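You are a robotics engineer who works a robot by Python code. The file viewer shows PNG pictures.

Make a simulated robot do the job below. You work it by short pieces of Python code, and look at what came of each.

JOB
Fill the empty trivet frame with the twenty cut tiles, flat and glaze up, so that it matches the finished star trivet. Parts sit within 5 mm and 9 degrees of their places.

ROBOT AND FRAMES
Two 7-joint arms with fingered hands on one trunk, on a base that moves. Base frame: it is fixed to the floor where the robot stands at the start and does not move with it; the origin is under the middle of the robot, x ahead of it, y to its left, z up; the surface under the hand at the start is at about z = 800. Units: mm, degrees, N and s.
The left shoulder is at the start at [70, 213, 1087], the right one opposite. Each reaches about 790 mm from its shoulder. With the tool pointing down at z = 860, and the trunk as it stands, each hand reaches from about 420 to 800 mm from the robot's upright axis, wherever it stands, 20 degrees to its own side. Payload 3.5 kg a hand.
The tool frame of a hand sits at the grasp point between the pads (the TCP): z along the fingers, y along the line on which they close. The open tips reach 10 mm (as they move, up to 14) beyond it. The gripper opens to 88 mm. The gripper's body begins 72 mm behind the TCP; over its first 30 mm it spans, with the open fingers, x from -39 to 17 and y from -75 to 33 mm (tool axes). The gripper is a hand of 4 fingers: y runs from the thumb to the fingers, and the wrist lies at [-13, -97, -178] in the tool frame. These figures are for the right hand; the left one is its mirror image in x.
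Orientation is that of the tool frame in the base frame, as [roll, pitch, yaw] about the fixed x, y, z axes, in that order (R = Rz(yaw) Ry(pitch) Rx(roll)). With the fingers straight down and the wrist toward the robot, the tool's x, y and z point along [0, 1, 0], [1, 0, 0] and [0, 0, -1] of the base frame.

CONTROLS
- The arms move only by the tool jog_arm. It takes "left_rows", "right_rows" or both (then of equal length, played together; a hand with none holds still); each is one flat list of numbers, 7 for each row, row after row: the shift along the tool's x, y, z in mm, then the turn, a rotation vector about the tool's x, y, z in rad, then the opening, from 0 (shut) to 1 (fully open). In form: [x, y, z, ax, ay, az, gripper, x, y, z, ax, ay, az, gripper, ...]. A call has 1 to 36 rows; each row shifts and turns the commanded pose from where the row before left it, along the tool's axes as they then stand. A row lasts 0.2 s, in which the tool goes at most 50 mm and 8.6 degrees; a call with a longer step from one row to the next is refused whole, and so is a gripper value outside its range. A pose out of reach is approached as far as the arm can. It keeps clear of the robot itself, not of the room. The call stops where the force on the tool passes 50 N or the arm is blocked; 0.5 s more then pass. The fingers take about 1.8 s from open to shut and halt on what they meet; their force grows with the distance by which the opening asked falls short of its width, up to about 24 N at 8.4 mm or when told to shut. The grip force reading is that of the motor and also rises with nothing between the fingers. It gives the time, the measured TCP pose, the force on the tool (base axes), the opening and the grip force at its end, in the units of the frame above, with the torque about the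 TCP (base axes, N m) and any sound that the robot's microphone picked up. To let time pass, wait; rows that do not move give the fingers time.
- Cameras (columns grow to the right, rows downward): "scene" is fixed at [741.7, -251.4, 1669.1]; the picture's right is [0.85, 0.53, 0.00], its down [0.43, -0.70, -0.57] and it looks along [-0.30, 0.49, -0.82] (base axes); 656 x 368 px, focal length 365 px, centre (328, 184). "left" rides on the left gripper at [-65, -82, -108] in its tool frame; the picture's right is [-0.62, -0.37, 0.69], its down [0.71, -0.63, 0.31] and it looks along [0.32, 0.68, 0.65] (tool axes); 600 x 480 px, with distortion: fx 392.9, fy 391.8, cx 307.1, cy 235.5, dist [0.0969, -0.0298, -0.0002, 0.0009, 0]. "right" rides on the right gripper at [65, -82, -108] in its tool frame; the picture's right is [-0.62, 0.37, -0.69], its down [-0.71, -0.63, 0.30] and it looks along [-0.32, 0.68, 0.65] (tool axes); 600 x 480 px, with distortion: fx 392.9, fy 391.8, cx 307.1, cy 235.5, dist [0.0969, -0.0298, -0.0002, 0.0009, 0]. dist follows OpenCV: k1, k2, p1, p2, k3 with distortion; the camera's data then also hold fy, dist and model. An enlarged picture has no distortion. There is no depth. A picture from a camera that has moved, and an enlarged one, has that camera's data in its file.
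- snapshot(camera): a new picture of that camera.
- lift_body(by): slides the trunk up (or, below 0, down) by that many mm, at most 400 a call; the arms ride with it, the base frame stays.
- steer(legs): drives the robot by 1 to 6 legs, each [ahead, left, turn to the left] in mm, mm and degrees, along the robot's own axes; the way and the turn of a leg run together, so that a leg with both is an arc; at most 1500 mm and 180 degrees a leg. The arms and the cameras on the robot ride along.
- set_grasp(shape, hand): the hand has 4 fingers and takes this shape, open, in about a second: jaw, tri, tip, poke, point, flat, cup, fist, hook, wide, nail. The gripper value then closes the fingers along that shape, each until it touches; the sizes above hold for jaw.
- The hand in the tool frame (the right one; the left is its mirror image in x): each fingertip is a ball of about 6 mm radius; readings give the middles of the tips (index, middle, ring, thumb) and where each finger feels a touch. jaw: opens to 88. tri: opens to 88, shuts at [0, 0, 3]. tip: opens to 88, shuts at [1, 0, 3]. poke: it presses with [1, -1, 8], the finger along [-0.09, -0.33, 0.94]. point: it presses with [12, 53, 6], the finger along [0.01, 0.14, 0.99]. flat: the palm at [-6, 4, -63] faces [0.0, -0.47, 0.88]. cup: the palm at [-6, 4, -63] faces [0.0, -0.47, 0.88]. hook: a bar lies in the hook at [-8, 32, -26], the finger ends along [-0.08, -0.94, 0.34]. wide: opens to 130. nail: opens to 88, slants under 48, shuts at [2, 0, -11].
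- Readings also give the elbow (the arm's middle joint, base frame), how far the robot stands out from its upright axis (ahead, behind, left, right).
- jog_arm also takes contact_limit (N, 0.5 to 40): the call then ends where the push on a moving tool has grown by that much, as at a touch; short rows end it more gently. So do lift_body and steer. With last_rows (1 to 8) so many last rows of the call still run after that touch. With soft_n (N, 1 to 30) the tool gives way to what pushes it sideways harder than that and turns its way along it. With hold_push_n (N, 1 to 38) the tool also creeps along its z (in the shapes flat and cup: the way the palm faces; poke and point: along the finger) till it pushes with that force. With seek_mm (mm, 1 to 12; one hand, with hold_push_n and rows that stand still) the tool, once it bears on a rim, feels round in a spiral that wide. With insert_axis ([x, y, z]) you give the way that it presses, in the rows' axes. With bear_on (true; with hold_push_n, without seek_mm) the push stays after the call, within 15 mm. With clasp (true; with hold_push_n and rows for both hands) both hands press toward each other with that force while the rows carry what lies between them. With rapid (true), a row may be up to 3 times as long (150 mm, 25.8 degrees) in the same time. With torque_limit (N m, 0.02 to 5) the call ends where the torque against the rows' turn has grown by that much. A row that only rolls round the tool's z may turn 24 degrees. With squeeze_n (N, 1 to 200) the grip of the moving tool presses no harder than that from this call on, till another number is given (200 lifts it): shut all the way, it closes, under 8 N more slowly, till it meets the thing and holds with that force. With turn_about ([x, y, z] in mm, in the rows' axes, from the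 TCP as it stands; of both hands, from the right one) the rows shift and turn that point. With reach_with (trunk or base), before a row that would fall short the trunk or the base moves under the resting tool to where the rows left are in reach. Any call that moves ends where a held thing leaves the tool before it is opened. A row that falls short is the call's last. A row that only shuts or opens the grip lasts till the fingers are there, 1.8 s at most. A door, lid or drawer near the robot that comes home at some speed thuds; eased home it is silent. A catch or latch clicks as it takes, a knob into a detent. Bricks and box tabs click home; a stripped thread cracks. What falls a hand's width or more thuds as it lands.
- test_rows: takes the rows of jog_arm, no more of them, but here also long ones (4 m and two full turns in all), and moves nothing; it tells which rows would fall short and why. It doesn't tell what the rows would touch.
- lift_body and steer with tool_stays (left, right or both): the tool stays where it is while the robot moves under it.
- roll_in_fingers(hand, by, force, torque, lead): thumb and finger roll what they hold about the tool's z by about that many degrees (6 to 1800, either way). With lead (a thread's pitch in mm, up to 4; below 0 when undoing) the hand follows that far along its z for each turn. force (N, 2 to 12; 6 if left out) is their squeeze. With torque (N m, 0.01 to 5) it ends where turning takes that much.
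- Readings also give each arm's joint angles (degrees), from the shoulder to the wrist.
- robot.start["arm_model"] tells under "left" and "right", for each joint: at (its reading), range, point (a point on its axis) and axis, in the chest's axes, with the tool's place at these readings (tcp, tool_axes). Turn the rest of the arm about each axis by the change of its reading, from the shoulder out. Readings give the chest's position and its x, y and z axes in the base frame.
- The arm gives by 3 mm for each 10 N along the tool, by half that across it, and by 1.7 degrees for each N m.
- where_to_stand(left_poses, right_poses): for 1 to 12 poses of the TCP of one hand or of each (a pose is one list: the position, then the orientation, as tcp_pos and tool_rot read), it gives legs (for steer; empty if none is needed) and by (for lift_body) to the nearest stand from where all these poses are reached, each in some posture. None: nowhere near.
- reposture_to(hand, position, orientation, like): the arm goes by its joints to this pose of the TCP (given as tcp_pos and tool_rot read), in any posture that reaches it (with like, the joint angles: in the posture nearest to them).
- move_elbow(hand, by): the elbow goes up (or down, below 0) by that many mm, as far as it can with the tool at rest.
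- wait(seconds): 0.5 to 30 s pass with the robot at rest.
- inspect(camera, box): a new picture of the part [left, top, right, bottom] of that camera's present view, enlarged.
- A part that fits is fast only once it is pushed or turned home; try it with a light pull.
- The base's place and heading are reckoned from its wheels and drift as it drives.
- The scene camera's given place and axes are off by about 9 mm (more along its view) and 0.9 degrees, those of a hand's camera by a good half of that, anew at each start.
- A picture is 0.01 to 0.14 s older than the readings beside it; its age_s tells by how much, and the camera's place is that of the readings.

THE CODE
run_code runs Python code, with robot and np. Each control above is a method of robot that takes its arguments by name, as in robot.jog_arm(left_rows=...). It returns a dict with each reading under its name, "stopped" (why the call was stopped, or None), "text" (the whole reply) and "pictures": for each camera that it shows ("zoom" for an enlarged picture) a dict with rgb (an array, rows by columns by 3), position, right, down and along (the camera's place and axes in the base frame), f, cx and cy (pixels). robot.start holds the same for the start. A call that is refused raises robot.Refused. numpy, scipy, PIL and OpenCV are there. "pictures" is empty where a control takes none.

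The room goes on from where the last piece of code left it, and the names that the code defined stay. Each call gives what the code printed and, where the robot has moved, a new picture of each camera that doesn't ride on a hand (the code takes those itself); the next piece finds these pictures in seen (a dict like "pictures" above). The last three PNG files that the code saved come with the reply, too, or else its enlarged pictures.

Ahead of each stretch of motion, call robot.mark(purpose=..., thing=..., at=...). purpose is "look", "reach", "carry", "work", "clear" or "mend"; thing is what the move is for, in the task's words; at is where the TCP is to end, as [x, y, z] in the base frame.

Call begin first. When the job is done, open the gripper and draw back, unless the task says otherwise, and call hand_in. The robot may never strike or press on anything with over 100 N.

Request:
begin()

```text
The code runs in /workdir/runs/start0.
clock: 0.0
left_tcp_pos: [485.1, 307.7, 1085.4]
left_tool_rot: [180.0, -0.1, 90.0]
left_ft_force: [0.2, 1.0, 0.0]
left_wrist_torque: [0.03, -0.02, -0.02]
left_finger_gap: 87.3
left_gripper_force: 0.0
left_shape: jaw
left_fingertips: [[-4.6, 49.4, 2.0], [9.2, 50.5, 2.5], [22.8, 49.9, -0.1], [0.4, -50.7, 1.1]]
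left_joint angles: [167.8, -8.3, -35.1, 110.6, -34.2, -23.8, -4.1]
left_elbow: [154.1, 187.8, 1368.9]
right_tcp_pos: [557.4, -76.3, 1083.4]
right_tool_rot: [-179.8, 0.1, 89.9]
right_ft_force: [-0.3, 0.0, 0.2]
right_wrist_torque: [0.0, -0.02, 0.01]
right_finger_gap: 87.5
right_gripper_force: 0.0
right_shape: jaw
right_fingertips: [[5.2, 48.7, 1.9], [-8.8, 49.7, 2.9], [-22.5, 49.9, -0.7], [-0.2, -50.3, 0.8]]
right_joint angles: [152.0, 7.0, 42.0, 90.8, 45.0, -24.2, -7.0]
right_elbow: [227.6, -231.5, 1340.7]
trunk travel left (down, up): [-650.0, 190.0]
robot x, y, heading: [0.3, 0.4, -0.1]
stands out: [621.0, 265.0, 359.0, 297.0]
chest position: [2.6, 1.0, 1087.4]
chest axes: [[1.0, 0.0, -0.0027], [0.0, 1.0, -0.0005], [0.0027, 0.0005, 1.0]]
at 0 s; pictures: scene
```

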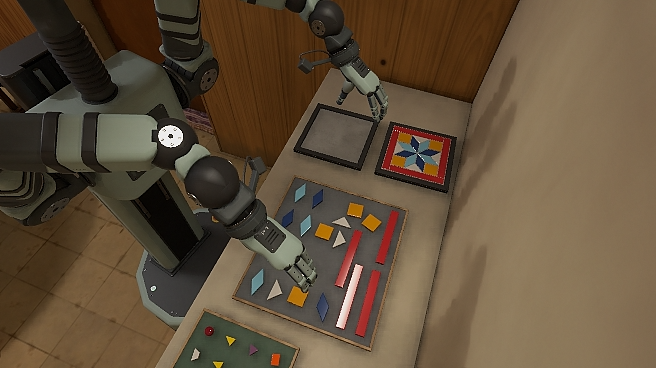

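```python
from PIL import Image
import cv2, json
print(robot.start.keys())
print(robot.start['arm_model'])
def save(p,name,scale=1):
    im=Image.fromarray(p['rgb'].astype(np.uint8))
    if scale!=1: im=im.resize((int(im.width*scale),int(im.height*scale)),Image.LANCZOS)
    im.save(name)
def meta(p): return {k:v for k,v in p.items() if k!='rgb'}
S0=robot.start['pictures']['scene']
print(meta(S0))
z=robot.inspect(camera='scene',box=[280,90,470,210]); Z1=z['pictures']['zoom']; print(meta(Z1),Z1['rgb'].shape); save(Z1,'z1.png')
l=robot.snapshot(camera='left'); L0=l['pictures']['left']; print(meta(L0)); save(L0,'l0.png',1.5)
r=robot.snapshot(camera='right'); R0=r['pictures']['right']; print(meta(R0)); save(R0,'r0.png',1.5)
```

```text
dict_keys(['stopped', 'text', 'clock', 'left_tcp_pos', 'left_tool_rot', 'left_ft_force', 'left_wrist_torque', 'left_finger_gap', 'left_gripper_force', 'left_shape', 'left_fingertips', 'left_joint angles', 'left_elbow', 'right_tcp_pos', 'right_tool_rot', 'right_ft_force', 'right_wrist_torque', 'right_finger_gap', 'right_gripper_force', 'right_shape', 'right_fingertips', 'right_joint angles', 'right_elbow', 'trunk travel left (down, up)', 'robot x, y, heading', 'stands out', 'chest position', 'chest axes', 'pictures', 'arm_model'])
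{'left': {'at': [167.77, -8.34, -35.13, 110.61, -34.17, -23.85, -4.06], 'range': [[-66.0, 170.0], [-23.0, 147.0], [-147.0, 147.0], [2.0, 144.0], [-84.0, 84.0], [-115.0, 115.0], [-172.0, 172.0]], 'point': [[67.0, 144.9, 0.4], [67.0, 212.4, 0.4], [85.3, 199.5, 86.1], [151.7, 185.9, 283.4], [319.0, 317.2, 214.7], [382.3, 319.3, 179.7], [415.6, 319.3, 135.9]], 'axis': [[0.0, -1.0, -0.0005], [-0.9779, -0.0001, 0.2091], [-0.2069, 0.1454, -0.9675], [-0.5379, 0.8091, 0.2367], [0.4814, 0.0643, 0.8742], [0.0562, -0.9975, 0.0424], [-0.6054, -0.0003, 0.7959]], 'slides': [False, False, False, False, False, False, False], 'tcp': [479.9, 306.8, 2.3], 'tool_axes': [[0.0002, 1.0, 0.0005], [1.0, -0.0002, 0.0046], [0.0046, 0.0005, -1.0]]}, 'right': {'at': [152.04, 6.96, 42.05, 90.84, 44.98, -24.16, -7.0], 'range': [[-66.0, 170.0], [-23.0, 147.0], [-147.0, 147.0], [2.0, 144.0], [-84.0, 84.0], [-115.0, 115.0], [-172.0, 172.0]], 'point': [[67.0, -145.9, 0.3], [67.0, -213.4, 0.2], [108.0, -224.2, 78.0], [223.7, -230.1, 251.4], [389.8, -85.6, 213.0], [453.2, -89.1, 178.3], [486.5, -89.1, 134.5]], 'axis': [[0.0, -1.0, -0.0005], [0.8846, 0.0002, -0.4664], [0.463, -0.1216, 0.878], [-0.5504, 0.7369, 0.3923], [-0.4731, 0.1118, -0.8739], [-0.0969, -0.9925, -0.0746], [0.6053, 0.0007, -0.796]], 'slides': [False, False, False, False, False, False, False], 'tcp': [550.8, -76.4, 0.9], 'tool_axes': [[-0.0001, 1.0, 0.0008], [1.0, 0.0001, 0.0044], [0.0044, 0.0008, -1.0]]}}
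{'position': array([ 741.7, -251.4, 1669.1]), 'right': array([0.8489, 0.5286, 0.    ]), 'down': array([ 0.433 , -0.6954, -0.5735]), 'along': array([-0.3032,  0.4868, -0.8192]), 'f': 365.1, 'cx': 328.0, 'cy': 184.0, 'age_s': 0.04}
{'position': array([ 741.7, -251.4, 1669.1]), 'right': array([0.8489, 0.5286, 0.    ]), 'down': array([ 0.433 , -0.6954, -0.5735]), 'along': array([-0.3032,  0.4868, -0.8192]), 'f': 1119.7, 'cx': 183.9, 'cy': 288.3, 'age_s': 0.04} (368, 656, 3)
{'position': array([ 402.9,  243.9, 1194.5]), 'right': array([-0.3698, -0.6194, -0.6925]), 'down': array([-0.6291,  0.7154, -0.3039]), 'along': array([ 0.6837,  0.3232, -0.6543]), 'f': 392.9, 'cx': 307.1, 'cy': 235.5, 'fy': 391.8, 'dist': array([ 0.0969, -0.0298, -0.0002,  0.0009,  0.    ]), 'model': 'radial', 'age_s': 0.025}
{'position': array([ 475.1,  -10.2, 1193.7]), 'right': array([ 0.3682, -0.6202,  0.6927]), 'down': array([-0.6313, -0.7136, -0.3035]), 'along': array([ 0.6826, -0.3256, -0.6543]), 'f': 392.9, 'cx': 307.1, 'cy': 235.5, 'fy': 391.8, 'dist': array([ 0.0969, -0.0298, -0.0002,  0.0009,  0.    ]), 'model': 'radial', 'age_s': 0.026}
at 0 s; pictures: z1.png, l0.png, r0.png
```

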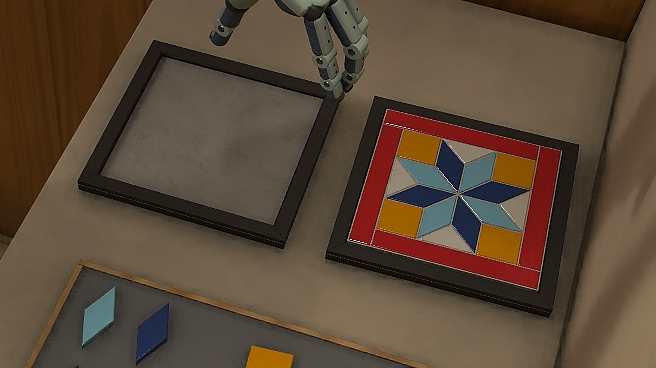

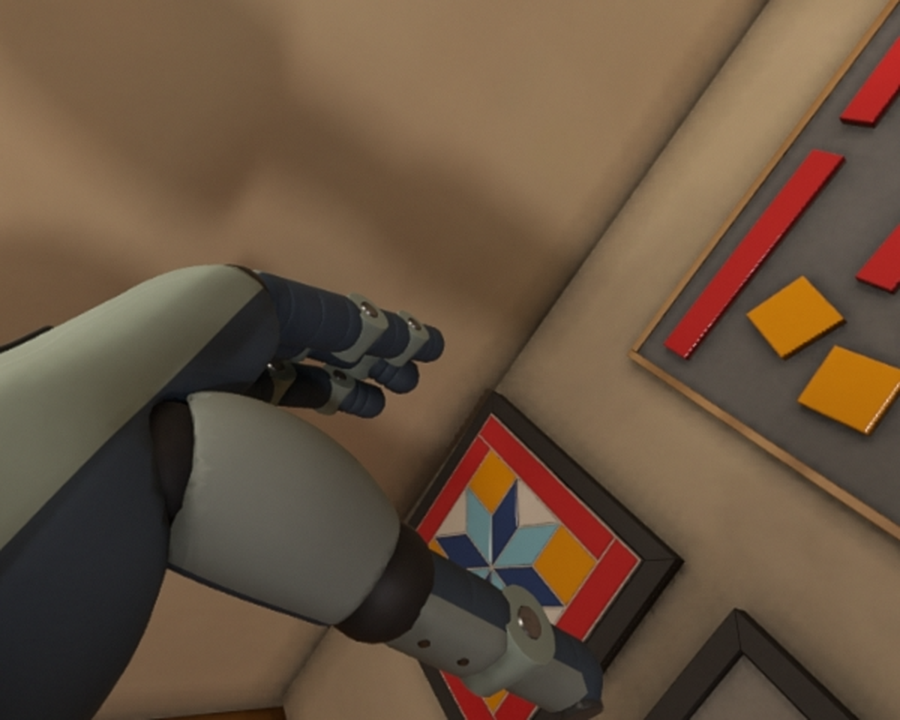

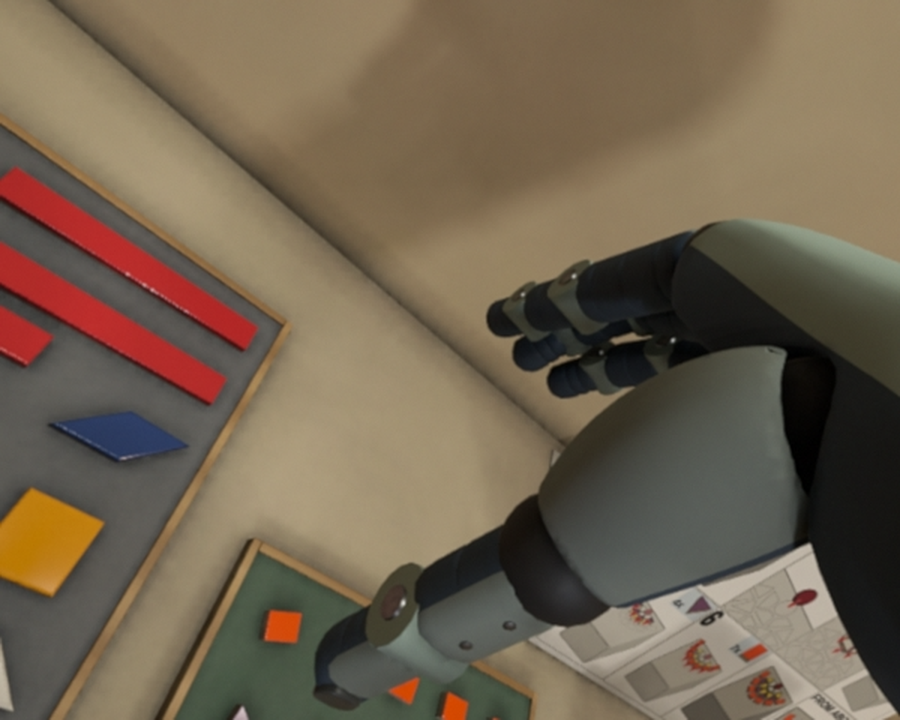

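```python
def insp(cam,box):
    return robot.inspect(camera=cam,box=box)['pictures']['zoom']
Zt=insp('scene',[364,118,474,196]); save(Zt,'a.png',2); print(meta(Zt),Zt['rgb'].shape)
Zf=insp('scene',[280,98,390,176]); save(Zf,'b.png',2); print(meta(Zf))
Zy=insp('scene',[225,170,420,360]); save(Zy,'c.png',2); print(meta(Zy),Zy['rgb'].shape)
```

```text
{'position': array([ 741.7, -251.4, 1669.1]), 'right': array([0.8489, 0.5286, 0.    ]), 'down': array([ 0.433 , -0.6954, -0.5735]), 'along': array([-0.3032,  0.4868, -0.8192]), 'f': 1722.6, 'cx': -101.3, 'cy': 311.4, 'age_s': 0.04} (368, 656, 3)
{'position': array([ 741.7, -251.4, 1669.1]), 'right': array([0.8489, 0.5286, 0.    ]), 'down': array([ 0.433 , -0.6954, -0.5735]), 'along': array([-0.3032,  0.4868, -0.8192]), 'f': 1722.6, 'cx': 295.0, 'cy': 405.7, 'age_s': 0.04}
{'position': array([ 741.7, -251.4, 1669.1]), 'right': array([0.8489, 0.5286, 0.    ]), 'down': array([ 0.433 , -0.6954, -0.5735]), 'along': array([-0.3032,  0.4868, -0.8192]), 'f': 707.2, 'cx': 338.7, 'cy': 27.1, 'age_s': 0.04} (368, 656, 3)
at 0 s; pictures: a.png, b.png, c.png
```

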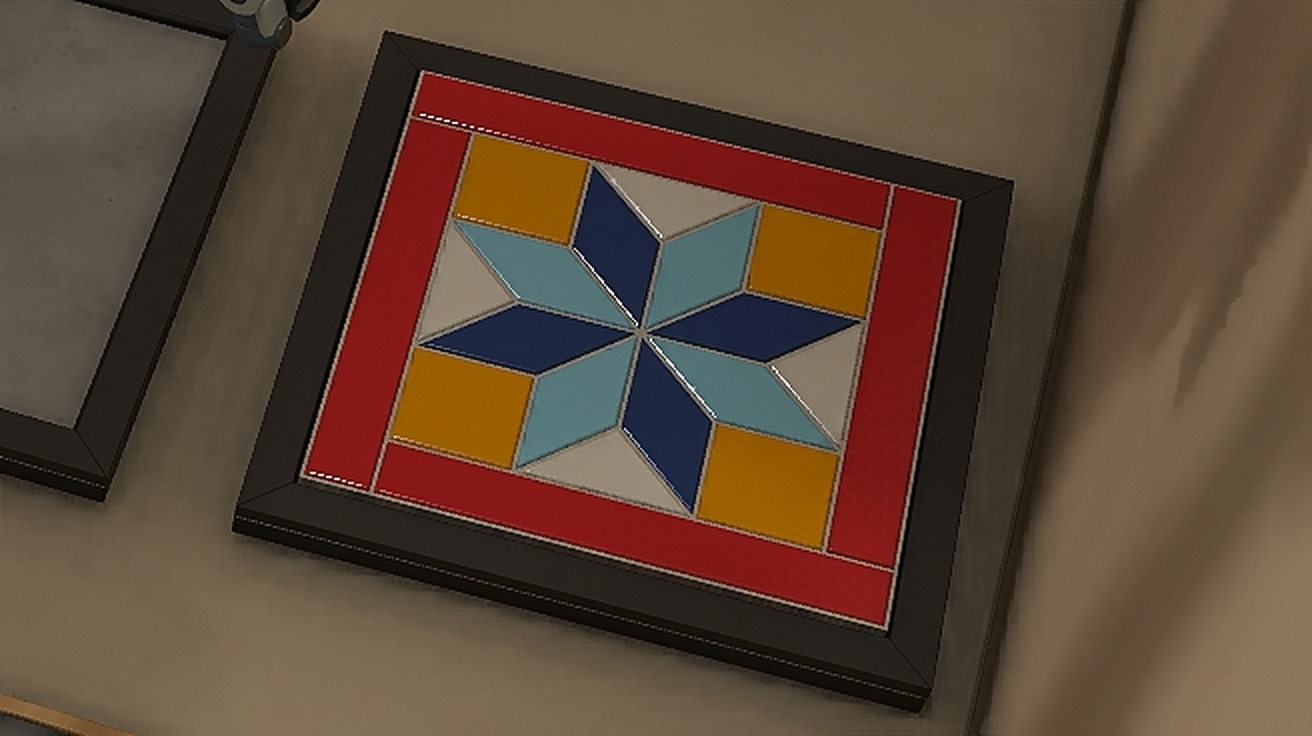

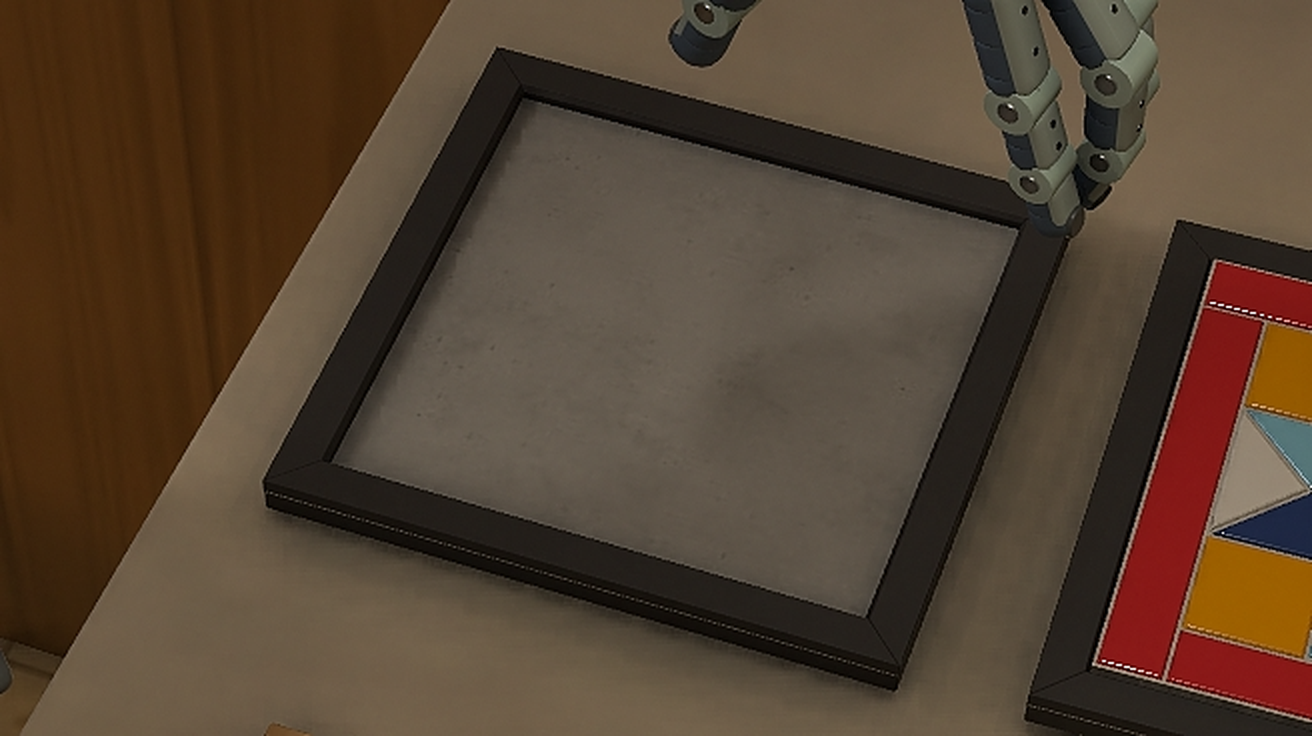

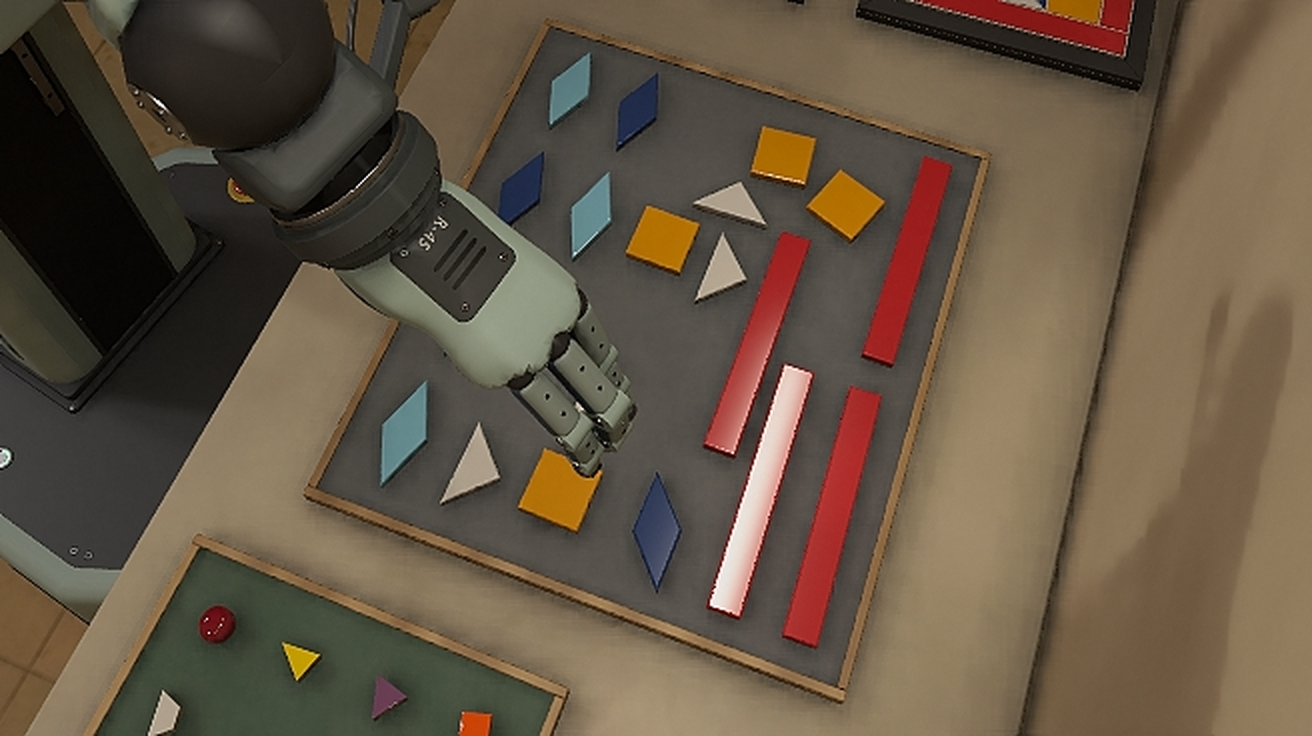

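```python
def proj(p,P):
    P=np.asarray(P,float); d=P-p['position']
    x=d@p['right']; y=d@p['down']; z=d@p['along']
    xn=x/z; yn=y/z
    if 'dist' in p and p.get('dist') is not None:
        k1,k2,p1,p2,k3=p['dist']; r2=xn*xn+yn*yn; g=1+k1*r2+k2*r2*r2+k3*r2**3
        xd=xn*g+2*p1*xn*yn+p2*(r2+2*xn*xn); yd=yn*g+p1*(r2+2*yn*yn)+2*p2*xn*yn
        xn,yn=xd,yd
        xn=np.where(r2>1.6,1e3,xn)
    fy=p.get('fy',p['f'])
    u=p['cx']+p['f']*xn; v=p['cy']+fy*yn
    u=np.where(z>0,u,-1e4)
    return np.stack([u,v],-1)
def ray(p,uv):
    uv=np.asarray(uv,float); fy=p.get('fy',p['f'])
    xn=(uv[...,0]-p['cx'])/p['f']; yn=(uv[...,1]-p['cy'])/fy
    if 'dist' in p and p.get('dist') is not None:
        k1,k2,p1,p2,k3=p['dist']; x,y=xn.copy(),yn.copy()
        for _ in range(20):
            r2=x*x+y*y; g=1+k1*r2+k2*r2*r2+k3*r2**3
            x,y=(xn-2*p1*x*y-p2*(r2+2*x*x))/g,(yn-p1*(r2+2*y*y)-2*p2*x*y)/g
        xn,yn=x,y
    return xn[...,None]*p['right']+yn[...,None]*p['down']+p['along']
def back(p,uv,z):
    d=ray(p,uv); t=(z-p['position'][2])/d[...,2]
    return p['position']+t[...,None]*d
def ortho(p,x0,x1,y0,y1,z,s=2):
    # image: up = +x, right = -y
    xs=x1-(np.arange(int((x1-x0)*s))+.5)/s; ys=y1-(np.arange(int((y1-y0)*s))+.5)/s
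    X,Y=np.meshgrid(xs,ys,indexing='ij'); P=np.stack([X,Y,np.full_like(X,z)],-1)
    uv=proj(p,P).astype(np.float32)-0.5
    im=cv2.remap(p['rgb'].astype(np.uint8),uv[...,0],uv[...,1],cv2.INTER_CUBIC,borderValue=0)
    return im
def grid(im,x0,x1,y0,y1,s,step=50):
    im=im.copy()
    for x in range(int(np.ceil(x0/step))*step,int(x1)+1,step):
        r=int((x1-x)*s); cv2.line(im,(0,r),(12,r),(0,255,0),1); cv2.putText(im,str(x),(14,r+4),0,0.45,(0,255,0),1)
        for y in range(int(np.ceil(y0/step))*step,int(y1)+1,step):
            c=int((y1-y)*s); cv2.drawMarker(im,(c,r),(0,255,0),cv2.MARKER_CROSS,5,1)
    for y in range(int(np.ceil(y0/step))*step,int(y1)+1,step):
        c=int((y1-y)*s); cv2.line(im,(c,0),(c,12),(0,255,0),1); cv2.putText(im,str(y),(c-12,26),0,0.45,(0,255,0),1)
    return im
Zall=insp('scene',[225,90,475,365])
B=(280,820,-280,520)
def mosaic(pics,B,z,s):
    out=None
    for p in pics:
        im=ortho(p,*B,z,s)
        if out is None: out=im
        else:
            m=cv2.erode((im.sum(-1)>0).astype(np.uint8),np.ones((7,7)))>0; out[m]=im[m]
    return out
tiles_pics=[insp('scene',[225+i*95,170+j*62,225+i*95+110,170+j*62+62]) for i in range(2) for j in range(3)]
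im=mosaic([S0,Zy,Z1,Zt,Zf]+tiles_pics,B,806,1.7)
Image.fromarray(grid(im,*B,1.7)).save('a.png')
im=ortho(L0,*B,806,1.7);Image.fromarray(grid(im,*B,1.7)).save('b.png')
im=ortho(R0,*B,806,1.7);Image.fromarray(grid(im,*B,1.7)).save('c.png')
```

```text
at 0 s; pictures: a.png, b.png, c.png
```

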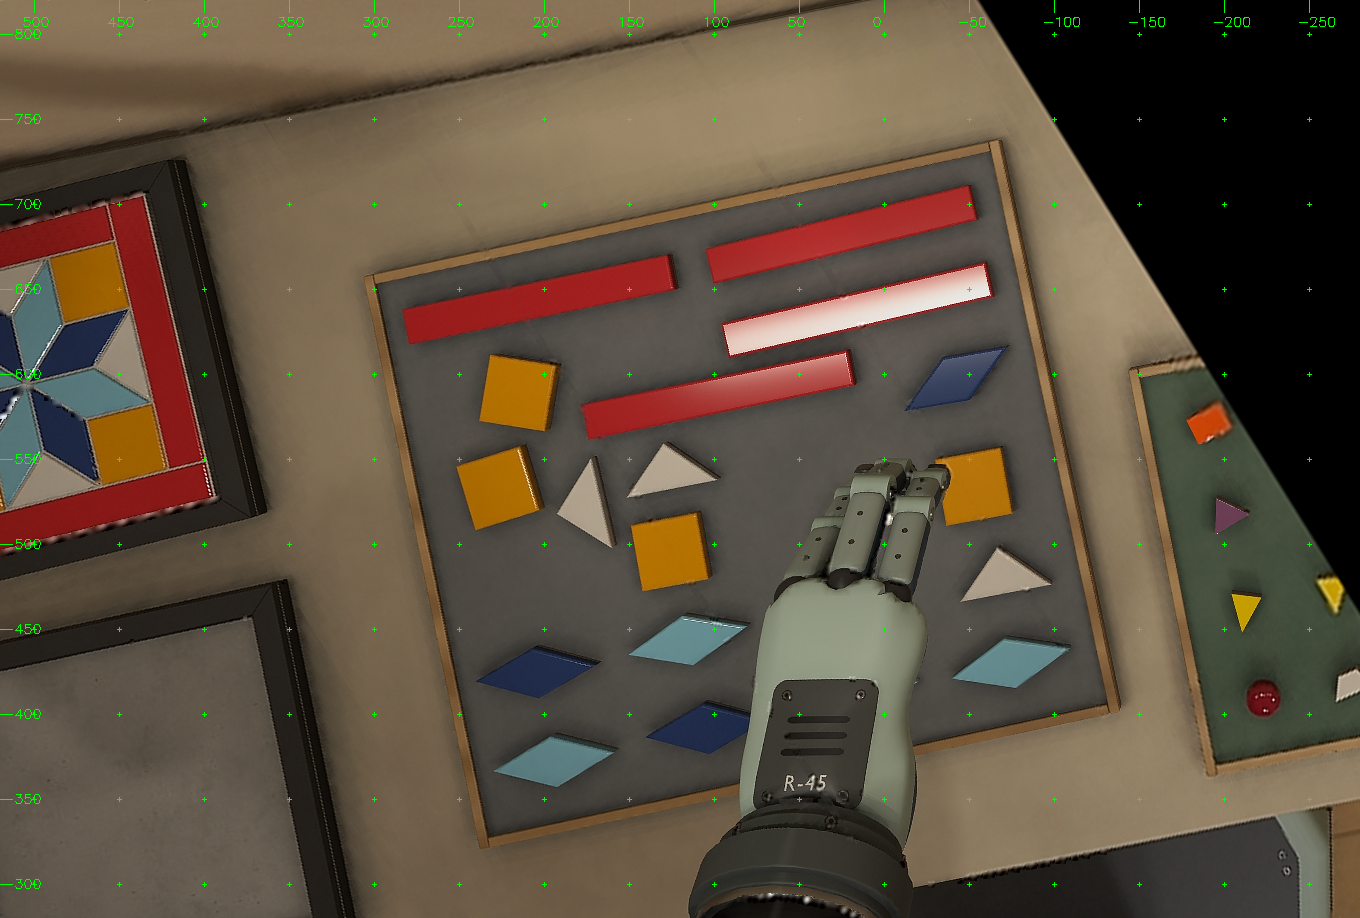

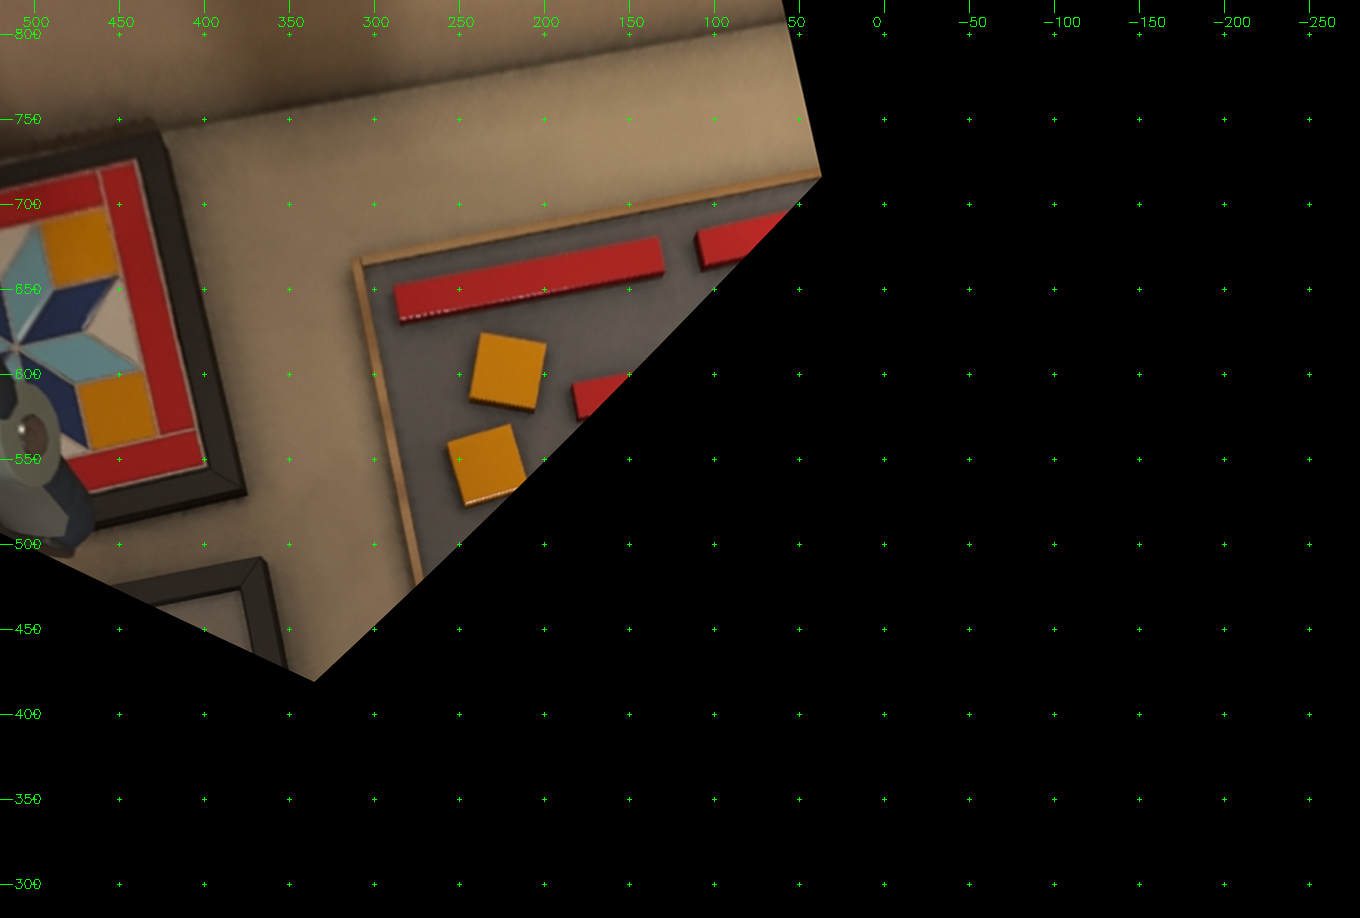

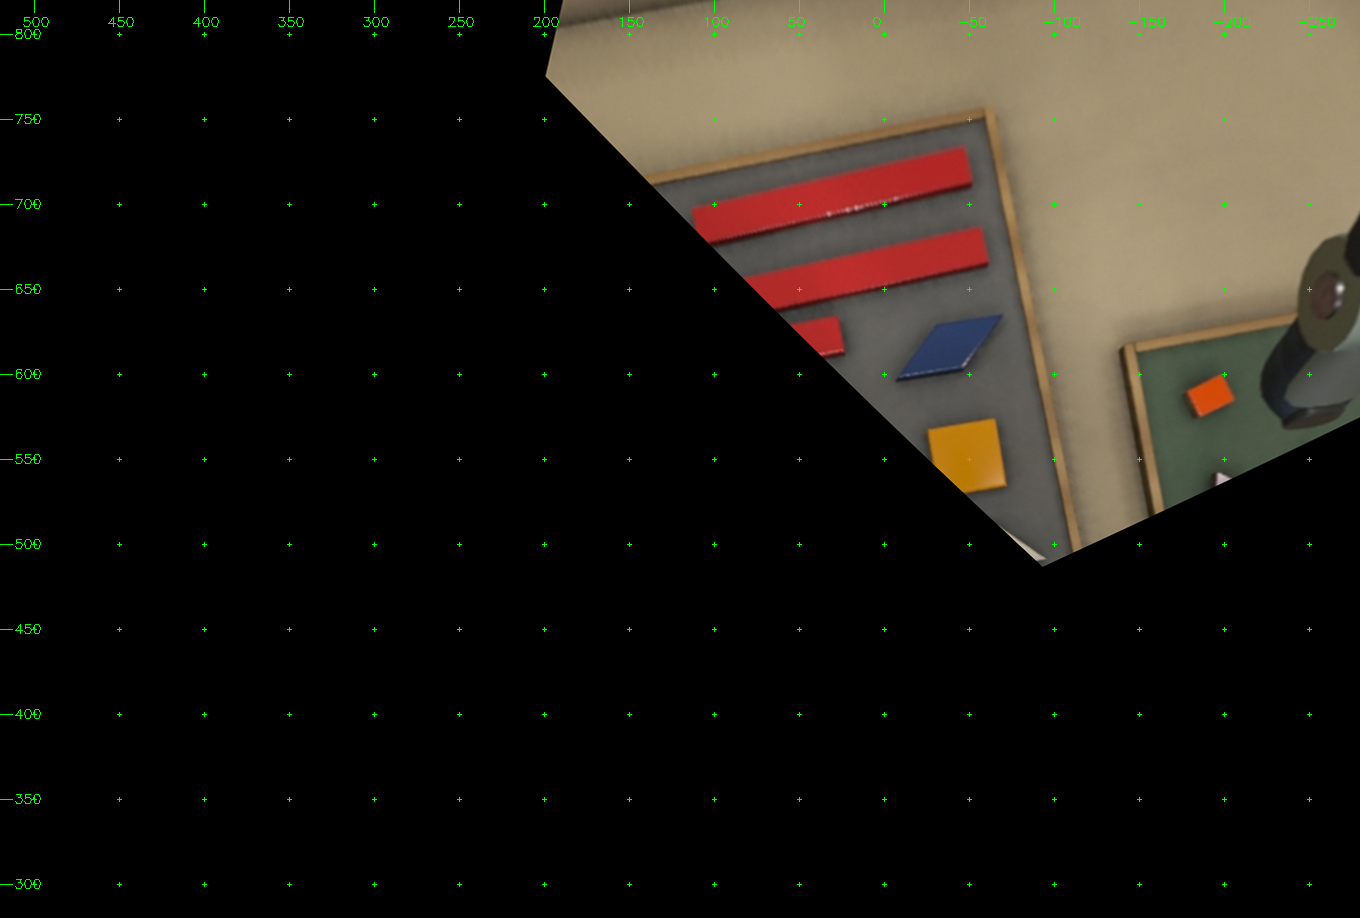

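```python
B2=(220,760,290,660)
im=mosaic([S0,Z1,Zf,Zt],B2,815,2.2)
Image.fromarray(grid(im,*B2,2.2)).save('a.png')
B3=(470,740,350,640)
im=ortho(Zt,*B3,815,4.5)
Image.fromarray(grid(im,*B3,4.5)).save('b.png')
print(robot.start['text'])
```

```text
clock: 0.0
left_tcp_pos: [485.1, 307.7, 1085.4]
left_tool_rot: [180.0, -0.1, 90.0]
left_ft_force: [0.2, 1.0, 0.0]
left_wrist_torque: [0.03, -0.02, -0.02]
left_finger_gap: 87.3
left_gripper_force: 0.0
left_shape: jaw
left_fingertips: [[-4.6, 49.4, 2.0], [9.2, 50.5, 2.5], [22.8, 49.9, -0.1], [0.4, -50.7, 1.1]]
left_joint angles: [167.8, -8.3, -35.1, 110.6, -34.2, -23.8, -4.1]
left_elbow: [154.1, 187.8, 1368.9]
right_tcp_pos: [557.4, -76.3, 1083.4]
right_tool_rot: [-179.8, 0.1, 89.9]
right_ft_force: [-0.3, 0.0, 0.2]
right_wrist_torque: [0.0, -0.02, 0.01]
right_finger_gap: 87.5
right_gripper_force: 0.0
right_shape: jaw
right_fingertips: [[5.2, 48.7, 1.9], [-8.8, 49.7, 2.9], [-22.5, 49.9, -0.7], [-0.2, -50.3, 0.8]]
right_joint angles: [152.0, 7.0, 42.0, 90.8, 45.0, -24.2, -7.0]
right_elbow: [227.6, -231.5, 1340.7]
trunk travel left (down, up): [-650.0, 190.0]
robot x, y, heading: [0.3, 0.4, -0.1]
stands out: [621.0, 265.0, 359.0, 297.0]
chest position: [2.6, 1.0, 1087.4]
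chest axes: [[1.0, 0.0, -0.0027], [0.0, 1.0, -0.0005], [0.0027, 0.0005, 1.0]]
at 0 s; pictures: a.png, b.png
```

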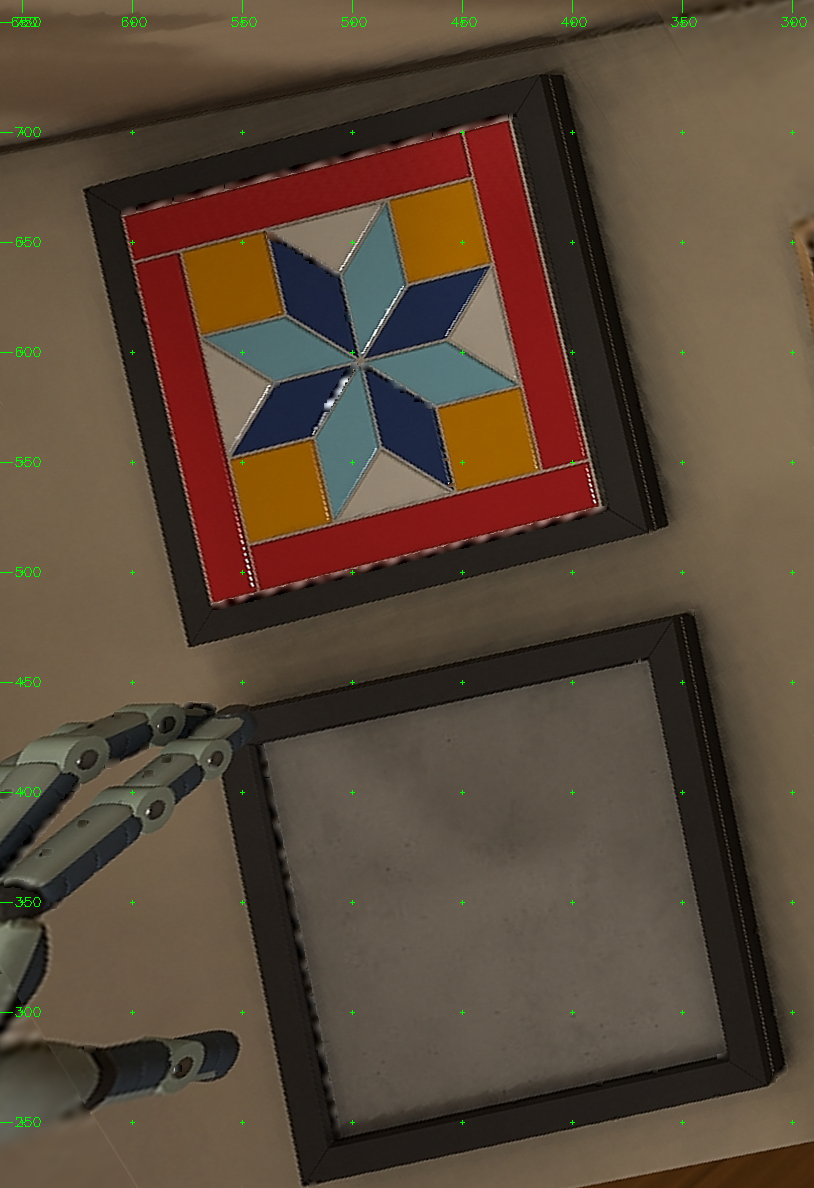

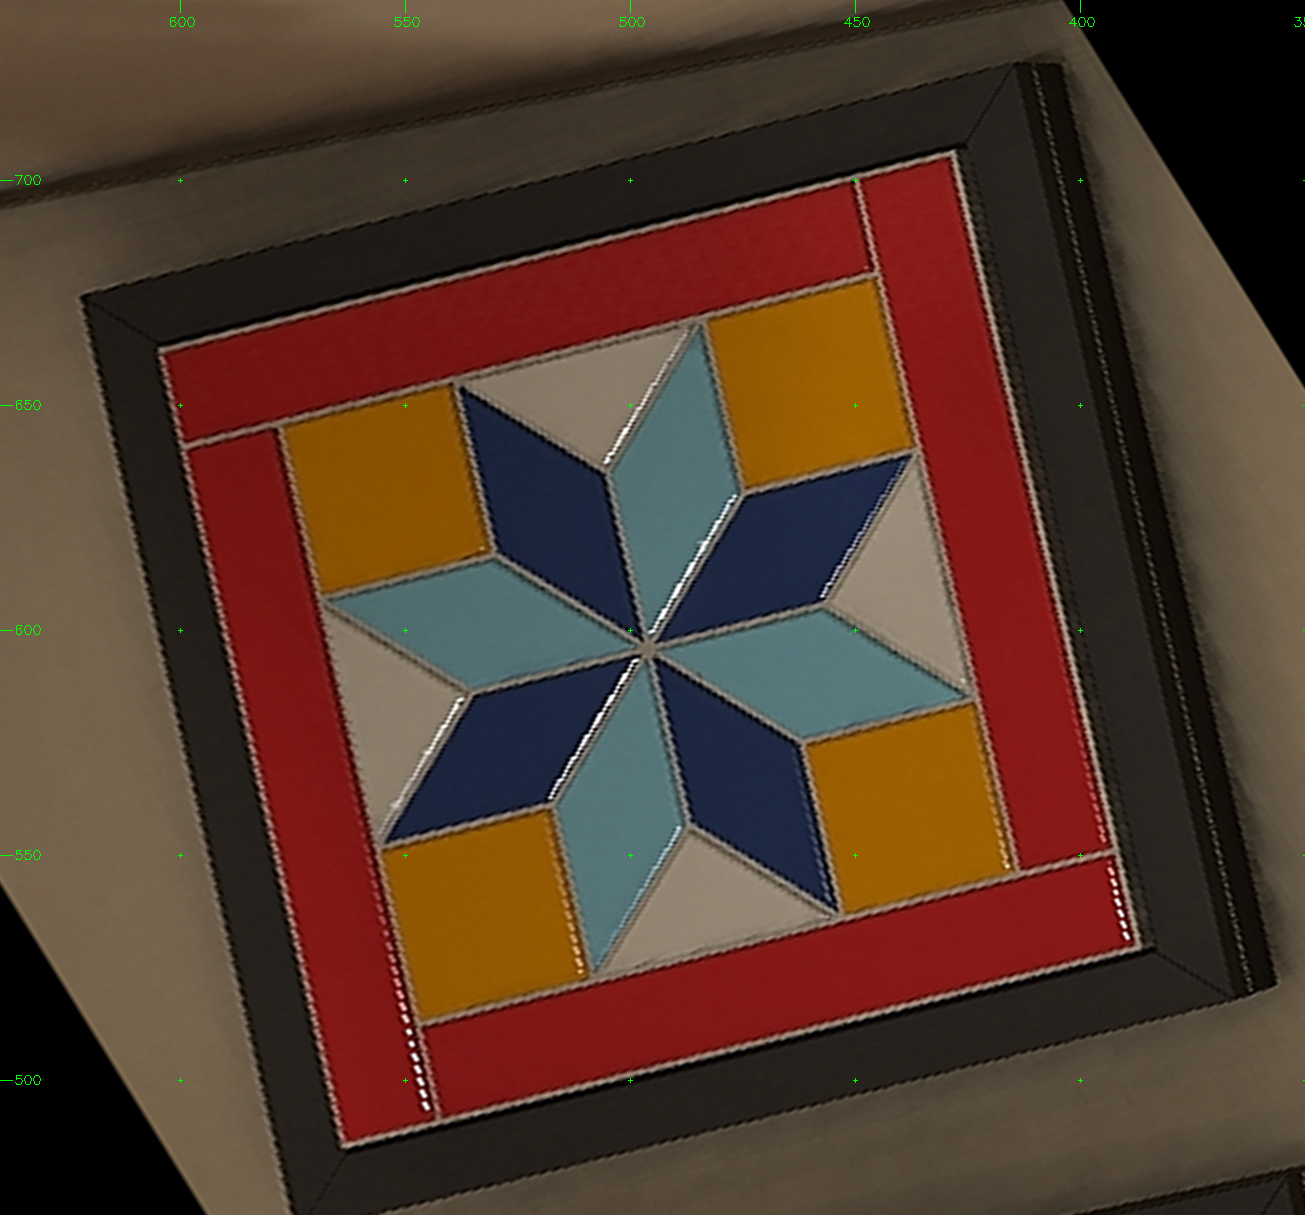

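```python
from scipy.spatial.transform import Rotation as Rot
from scipy.optimize import least_squares
AM=robot.start['arm_model']
def Rrpy(r): return Rot.from_euler('xyz',r,degrees=True).as_matrix()
def rpyR(R): return Rot.from_matrix(R).as_euler('xyz',degrees=True)
def Rdown(yaw): # yaw = heading of tool y (thumb->fingers) from base +x
    return Rrpy([180,0,90+yaw])
def rodr(a,t):
    K=np.array([[0,-a[2],a[1]],[a[2],0,-a[0]],[-a[1],a[0],0]]); return np.eye(3)+np.sin(t)*K+(1-np.cos(t))*K@K
def fk(q,h='left',full=False):
    m=AM[h]; R=np.eye(3); t=np.zeros(3); pts=[];axs=[]
    for i in range(7):
        a=np.array(m['axis'][i]); a/=np.linalg.norm(a); p=np.array(m['point'][i])
        pts.append(R@p+t); axs.append(R@a)
        Ri=rodr(a,np.radians(q[i]-m['at'][i])); t=t+R@(p-Ri@p); R=R@Ri
    P=R@np.array(m['tcp'])+t; RR=R@np.array(m['tool_axes']).T
    if full: return P,RR,np.array(pts),np.array(axs)
    return P,RR
def ik(P,R,q0,chest,h='left',it=60,marg=3):
    lo=np.array(AM[h]['range'])[:,0]+marg; hi=np.array(AM[h]['range'])[:,1]-marg
    q=np.clip(np.array(q0,float),lo,hi); Pt=np.array(P)-np.array(chest)
    for _ in range(it):
        p,r,pts,axs=fk(q,h,True)
        e=np.r_[(Pt-p)/200,Rot.from_matrix(R@r.T).as_rotvec()]
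        if np.linalg.norm(e)<1e-3: return q,True
        J=np.vstack([np.cross(axs,p-pts).T/200,axs.T])
        w=np.ones(7)
        for k in range(3):
            Jw=J*w; dq=np.degrees(Jw.T@np.linalg.solve(Jw@Jw.T+1e-3*np.eye(6),e))*w
            bad=((q<=lo+1e-6)&(dq<0))|((q>=hi-1e-6)&(dq>0))
            if not bad.any(): break
            w[bad]=0
        dq*=min(1,15/max(abs(dq).max(),1e-9)); q=np.clip(q+dq,lo,hi)
    return q,False
def yawrange(P,chest,h='left'):
    q0=np.array(AM[h]['at'])
    best=None
    for y0 in (0,20,-20,40,-40):
        q,ok=ik(P,Rdown(y0),q0,chest,h,150)
        if ok: break
    if not ok: return None
    out=[]
    for s in (-1,1):
        qq=q.copy(); y=y0
        while abs(y)<200:
            q2,ok=ik(P,Rdown(y+5*s),qq,chest,h)
            if not ok: break
            qq=q2; y+=5*s
        out.append(y)
    return out
pts={'frameC':(350,437),'fNR':(275,360),'fFL':(420,520),'fFR':(440,370),'fNL':(260,500),'near':(375,195),'nr':(435,-72),'far':(690,28),'sq':(540,-50),'mid':(530,175)}
for dx,dz in [(0,0),(0,100),(0,180),(0,-100),(-80,0),(-80,100)]:
    print(dx,dz,{k:yawrange([v[0],v[1],820],[2.6+dx,1,1087+dz]) for k,v in pts.items()})
```

```text
0 0 {'frameC': [-180, 200], 'fNR': [-160, -25], 'fFL': [-200, 200], 'fFR': [-200, 200], 'fNL': [-160, 200], 'near': [40, 200], 'nr': [-170, 15], 'far': [-55, 15], 'sq': [-135, 25], 'mid': [-200, 110]}
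0 100 {'frameC': [-185, 200], 'fNR': [-175, 25], 'fFL': [-115, 200], 'fFR': [-200, 200], 'fNL': [-165, 200], 'near': [-190, 200], 'nr': [-160, 15], 'far': [-30, 0], 'sq': [-115, 60], 'mid': [-200, 105]}
0 180 {'frameC': [-200, 200], 'fNR': [-185, 55], 'fFL': [-75, 170], 'fFR': [-200, 200], 'fNL': [-180, 85], 'near': [-195, 200], 'nr': [-150, 20], 'far': None, 'sq': [-95, 45], 'mid': [-125, 90]}
0 -100 {'frameC': [-180, 200], 'fNR': [-160, -35], 'fFL': [-195, 200], 'fFR': [-200, 200], 'fNL': [-155, 50], 'near': None, 'nr': [-190, 20], 'far': [-60, 15], 'sq': [-140, 25], 'mid': [-200, 105]}
-80 0 {'frameC': [-200, 200], 'fNR': [-185, 10], 'fFL': [-75, 160], 'fFR': [-200, 200], 'fNL': [-175, 200], 'near': [-200, 200], 'nr': [-145, 20], 'far': None, 'sq': [-85, 40], 'mid': [-105, 80]}
-80 100 {'frameC': [-200, 200], 'fNR': [-190, 200], 'fFL': [-60, 145], 'fFR': [-120, 170], 'fNL': [-185, 200], 'near': [-200, 200], 'nr': [-125, 55], 'far': None, 'sq': [-70, 30], 'mid': [-90, 75]}
at 0 s; pictures: none, as the robot has not moved
```

```python
ST={}
def upd(r):
    for k,v in r.items():
        if k not in('pictures',): ST[k]=v
    return r
upd(robot.start)
def pose(h='left'): return np.array(ST[h+'_tcp_pos'],float),Rrpy(ST[h+'_tool_rot'])
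def to_rows(P0,R0,seq):
    rows=[]
    for P,R,g in seq:
        d=R0.T@(np.array(P)-P0); a=Rot.from_matrix(R0.T@R).as_rotvec()
        rows+= [float(x) for x in d]+[float(x) for x in a]+[float(np.clip(g,0,1))]
        P0,R0=np.array(P,float),R
    return rows
def ss(t): t=np.clip(t,0,1); return t*t*(3-2*t)
def line(P0,R0,P1,R1,g0,g1,n=None,v=45,w=8):
    rv=Rot.from_matrix(R0.T@R1).as_rotvec(); P1=np.array(P1,float)
    if n is None: n=max(2,int(np.ceil(1.5*max(np.linalg.norm(P1-P0)/v,np.degrees(np.linalg.norm(rv))/w))))
    return [(P0+(P1-P0)*ss(t),R0@Rot.from_rotvec(rv*ss(t)).as_matrix(),g0+(g1-g0)*t) for t in np.arange(1,n+1)/n]
P,R=pose('right')
tgt=np.array([450,-360,1085.])
rows=to_rows(P,R,line(P,R,tgt,Rdown(-15),1,1))
print(robot.test_rows(right_rows=rows)['text'])
robot.mark(purpose='clear',thing='right hand, away from the tray of tiles',at=tgt.tolist())
r=upd(robot.jog_arm(right_rows=rows)); print(r['text']); print(r['pictures'].keys())
robot.mark(purpose='reach',thing='cut tiles',at=[float(v) for v in pose()[0]])
r=upd(robot.set_grasp(shape='nail',hand='left')); print(r['text'])
L1=robot.snapshot(camera='left')['pictures']['left']; save(L1,'a.png',1.5)
save(insp('scene',[310,55,410,135]),'b.png',2)
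Zy=insp('scene',[225,170,420,360]); save(Zy,'c.png',2)
```

```text
every row is in reach
right fingertips at the last pose, as now bent (base frame): [[497.0, -367.0, 1084.0], [495.0, -381.0, 1083.0], [491.0, -395.0, 1086.0], [400.0, -347.0, 1085.0]]
clock: 2.9
left_tcp_pos: [485.0, 306.9, 1085.9]
left_tool_rot: [180.0, -0.1, 90.0]
left_ft_force: [0.1, -0.1, -0.1]
left_wrist_torque: [0.0, -0.02, -0.02]
left_finger_gap: 87.3
left_gripper_force: 0.0
left_shape: jaw
left_fingertips: [[-4.6, 49.4, 2.0], [9.2, 50.5, 2.5], [22.8, 49.9, -0.1], [0.4, -50.7, 1.1]]
left_joint angles: [167.6, -8.3, -35.1, 110.6, -34.1, -23.8, -4.0]
left_elbow: [156.1, 186.5, 1369.8]
right_tcp_pos: [450.2, -358.7, 1085.8]
right_tool_rot: [179.9, -0.4, 75.2]
right_ft_force: [0.1, -0.7, -0.2]
right_wrist_torque: [0.01, -0.02, 0.01]
right_finger_gap: 87.5
right_gripper_force: 0.1
right_shape: jaw
right_fingertips: [[5.2, 48.7, 1.9], [-8.8, 49.7, 2.9], [-22.5, 49.9, -0.7], [-0.2, -50.3, 0.8]]
right_joint angles: [170.2, 56.8, 39.8, 111.9, 77.6, -10.6, -31.7]
right_elbow: [121.1, -451.6, 1258.0]
right joints allow a turn about the tool's z of: [140.0, -230.0]
trunk travel left (down, up): [-650.0, 190.0]
robot x, y, heading: [0.3, 0.4, -0.1]
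stands out: [550.0, 265.0, 357.0, 528.0]
chest position: [1.9, -0.2, 1087.6]
chest axes: [[1.0, 0.0, -0.0022], [0.0, 1.0, 0.0006], [0.0022, -0.0006, 1.0]]
dict_keys([])
clock: 3.8
left_tcp_pos: [485.1, 306.8, 1086.2]
left_tool_rot: [180.0, -0.1, 90.0]
left_ft_force: [-0.4, -0.1, 1.2]
left_wrist_torque: [0.0, 0.01, 0.0]
left_finger_gap: 87.2
left_gripper_force: 0.2
left_shape: nail
left_fingertips: [[-0.8, 48.9, 2.6], [7.4, -3.4, -35.3], [21.4, -6.0, -43.3], [0.4, -50.7, 1.1]]
left_joint angles: [167.6, -8.3, -35.1, 110.6, -34.1, -23.8, -4.0]
left_elbow: [156.1, 186.5, 1369.8]
right_tcp_pos: [449.6, -358.9, 1085.6]
right_tool_rot: [179.9, -0.4, 75.2]
right_ft_force: [0.2, 0.5, 0.2]
right_wrist_torque: [-0.01, 0.0, -0.02]
right_finger_gap: 87.5
right_gripper_force: 0.0
right_shape: jaw
right_fingertips: [[5.2, 48.7, 1.9], [-8.8, 49.7, 2.9], [-22.5, 49.9, -0.7], [-0.2, -50.3, 0.8]]
right_joint angles: [170.3, 56.8, 39.8, 111.8, 77.6, -10.7, -31.8]
right_elbow: [121.1, -451.6, 1258.0]
trunk travel left (down, up): [-650.0, 190.0]
robot x, y, heading: [0.3, 0.4, -0.1]
stands out: [542.0, 265.0, 357.0, 528.0]
chest position: [1.9, -0.3, 1087.6]
chest axes: [[1.0, 0.0, -0.0022], [0.0, 1.0, 0.0008], [0.0022, -0.0008, 1.0]]
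at 4 s; pictures: scene, a.png, b.png, c.png
```

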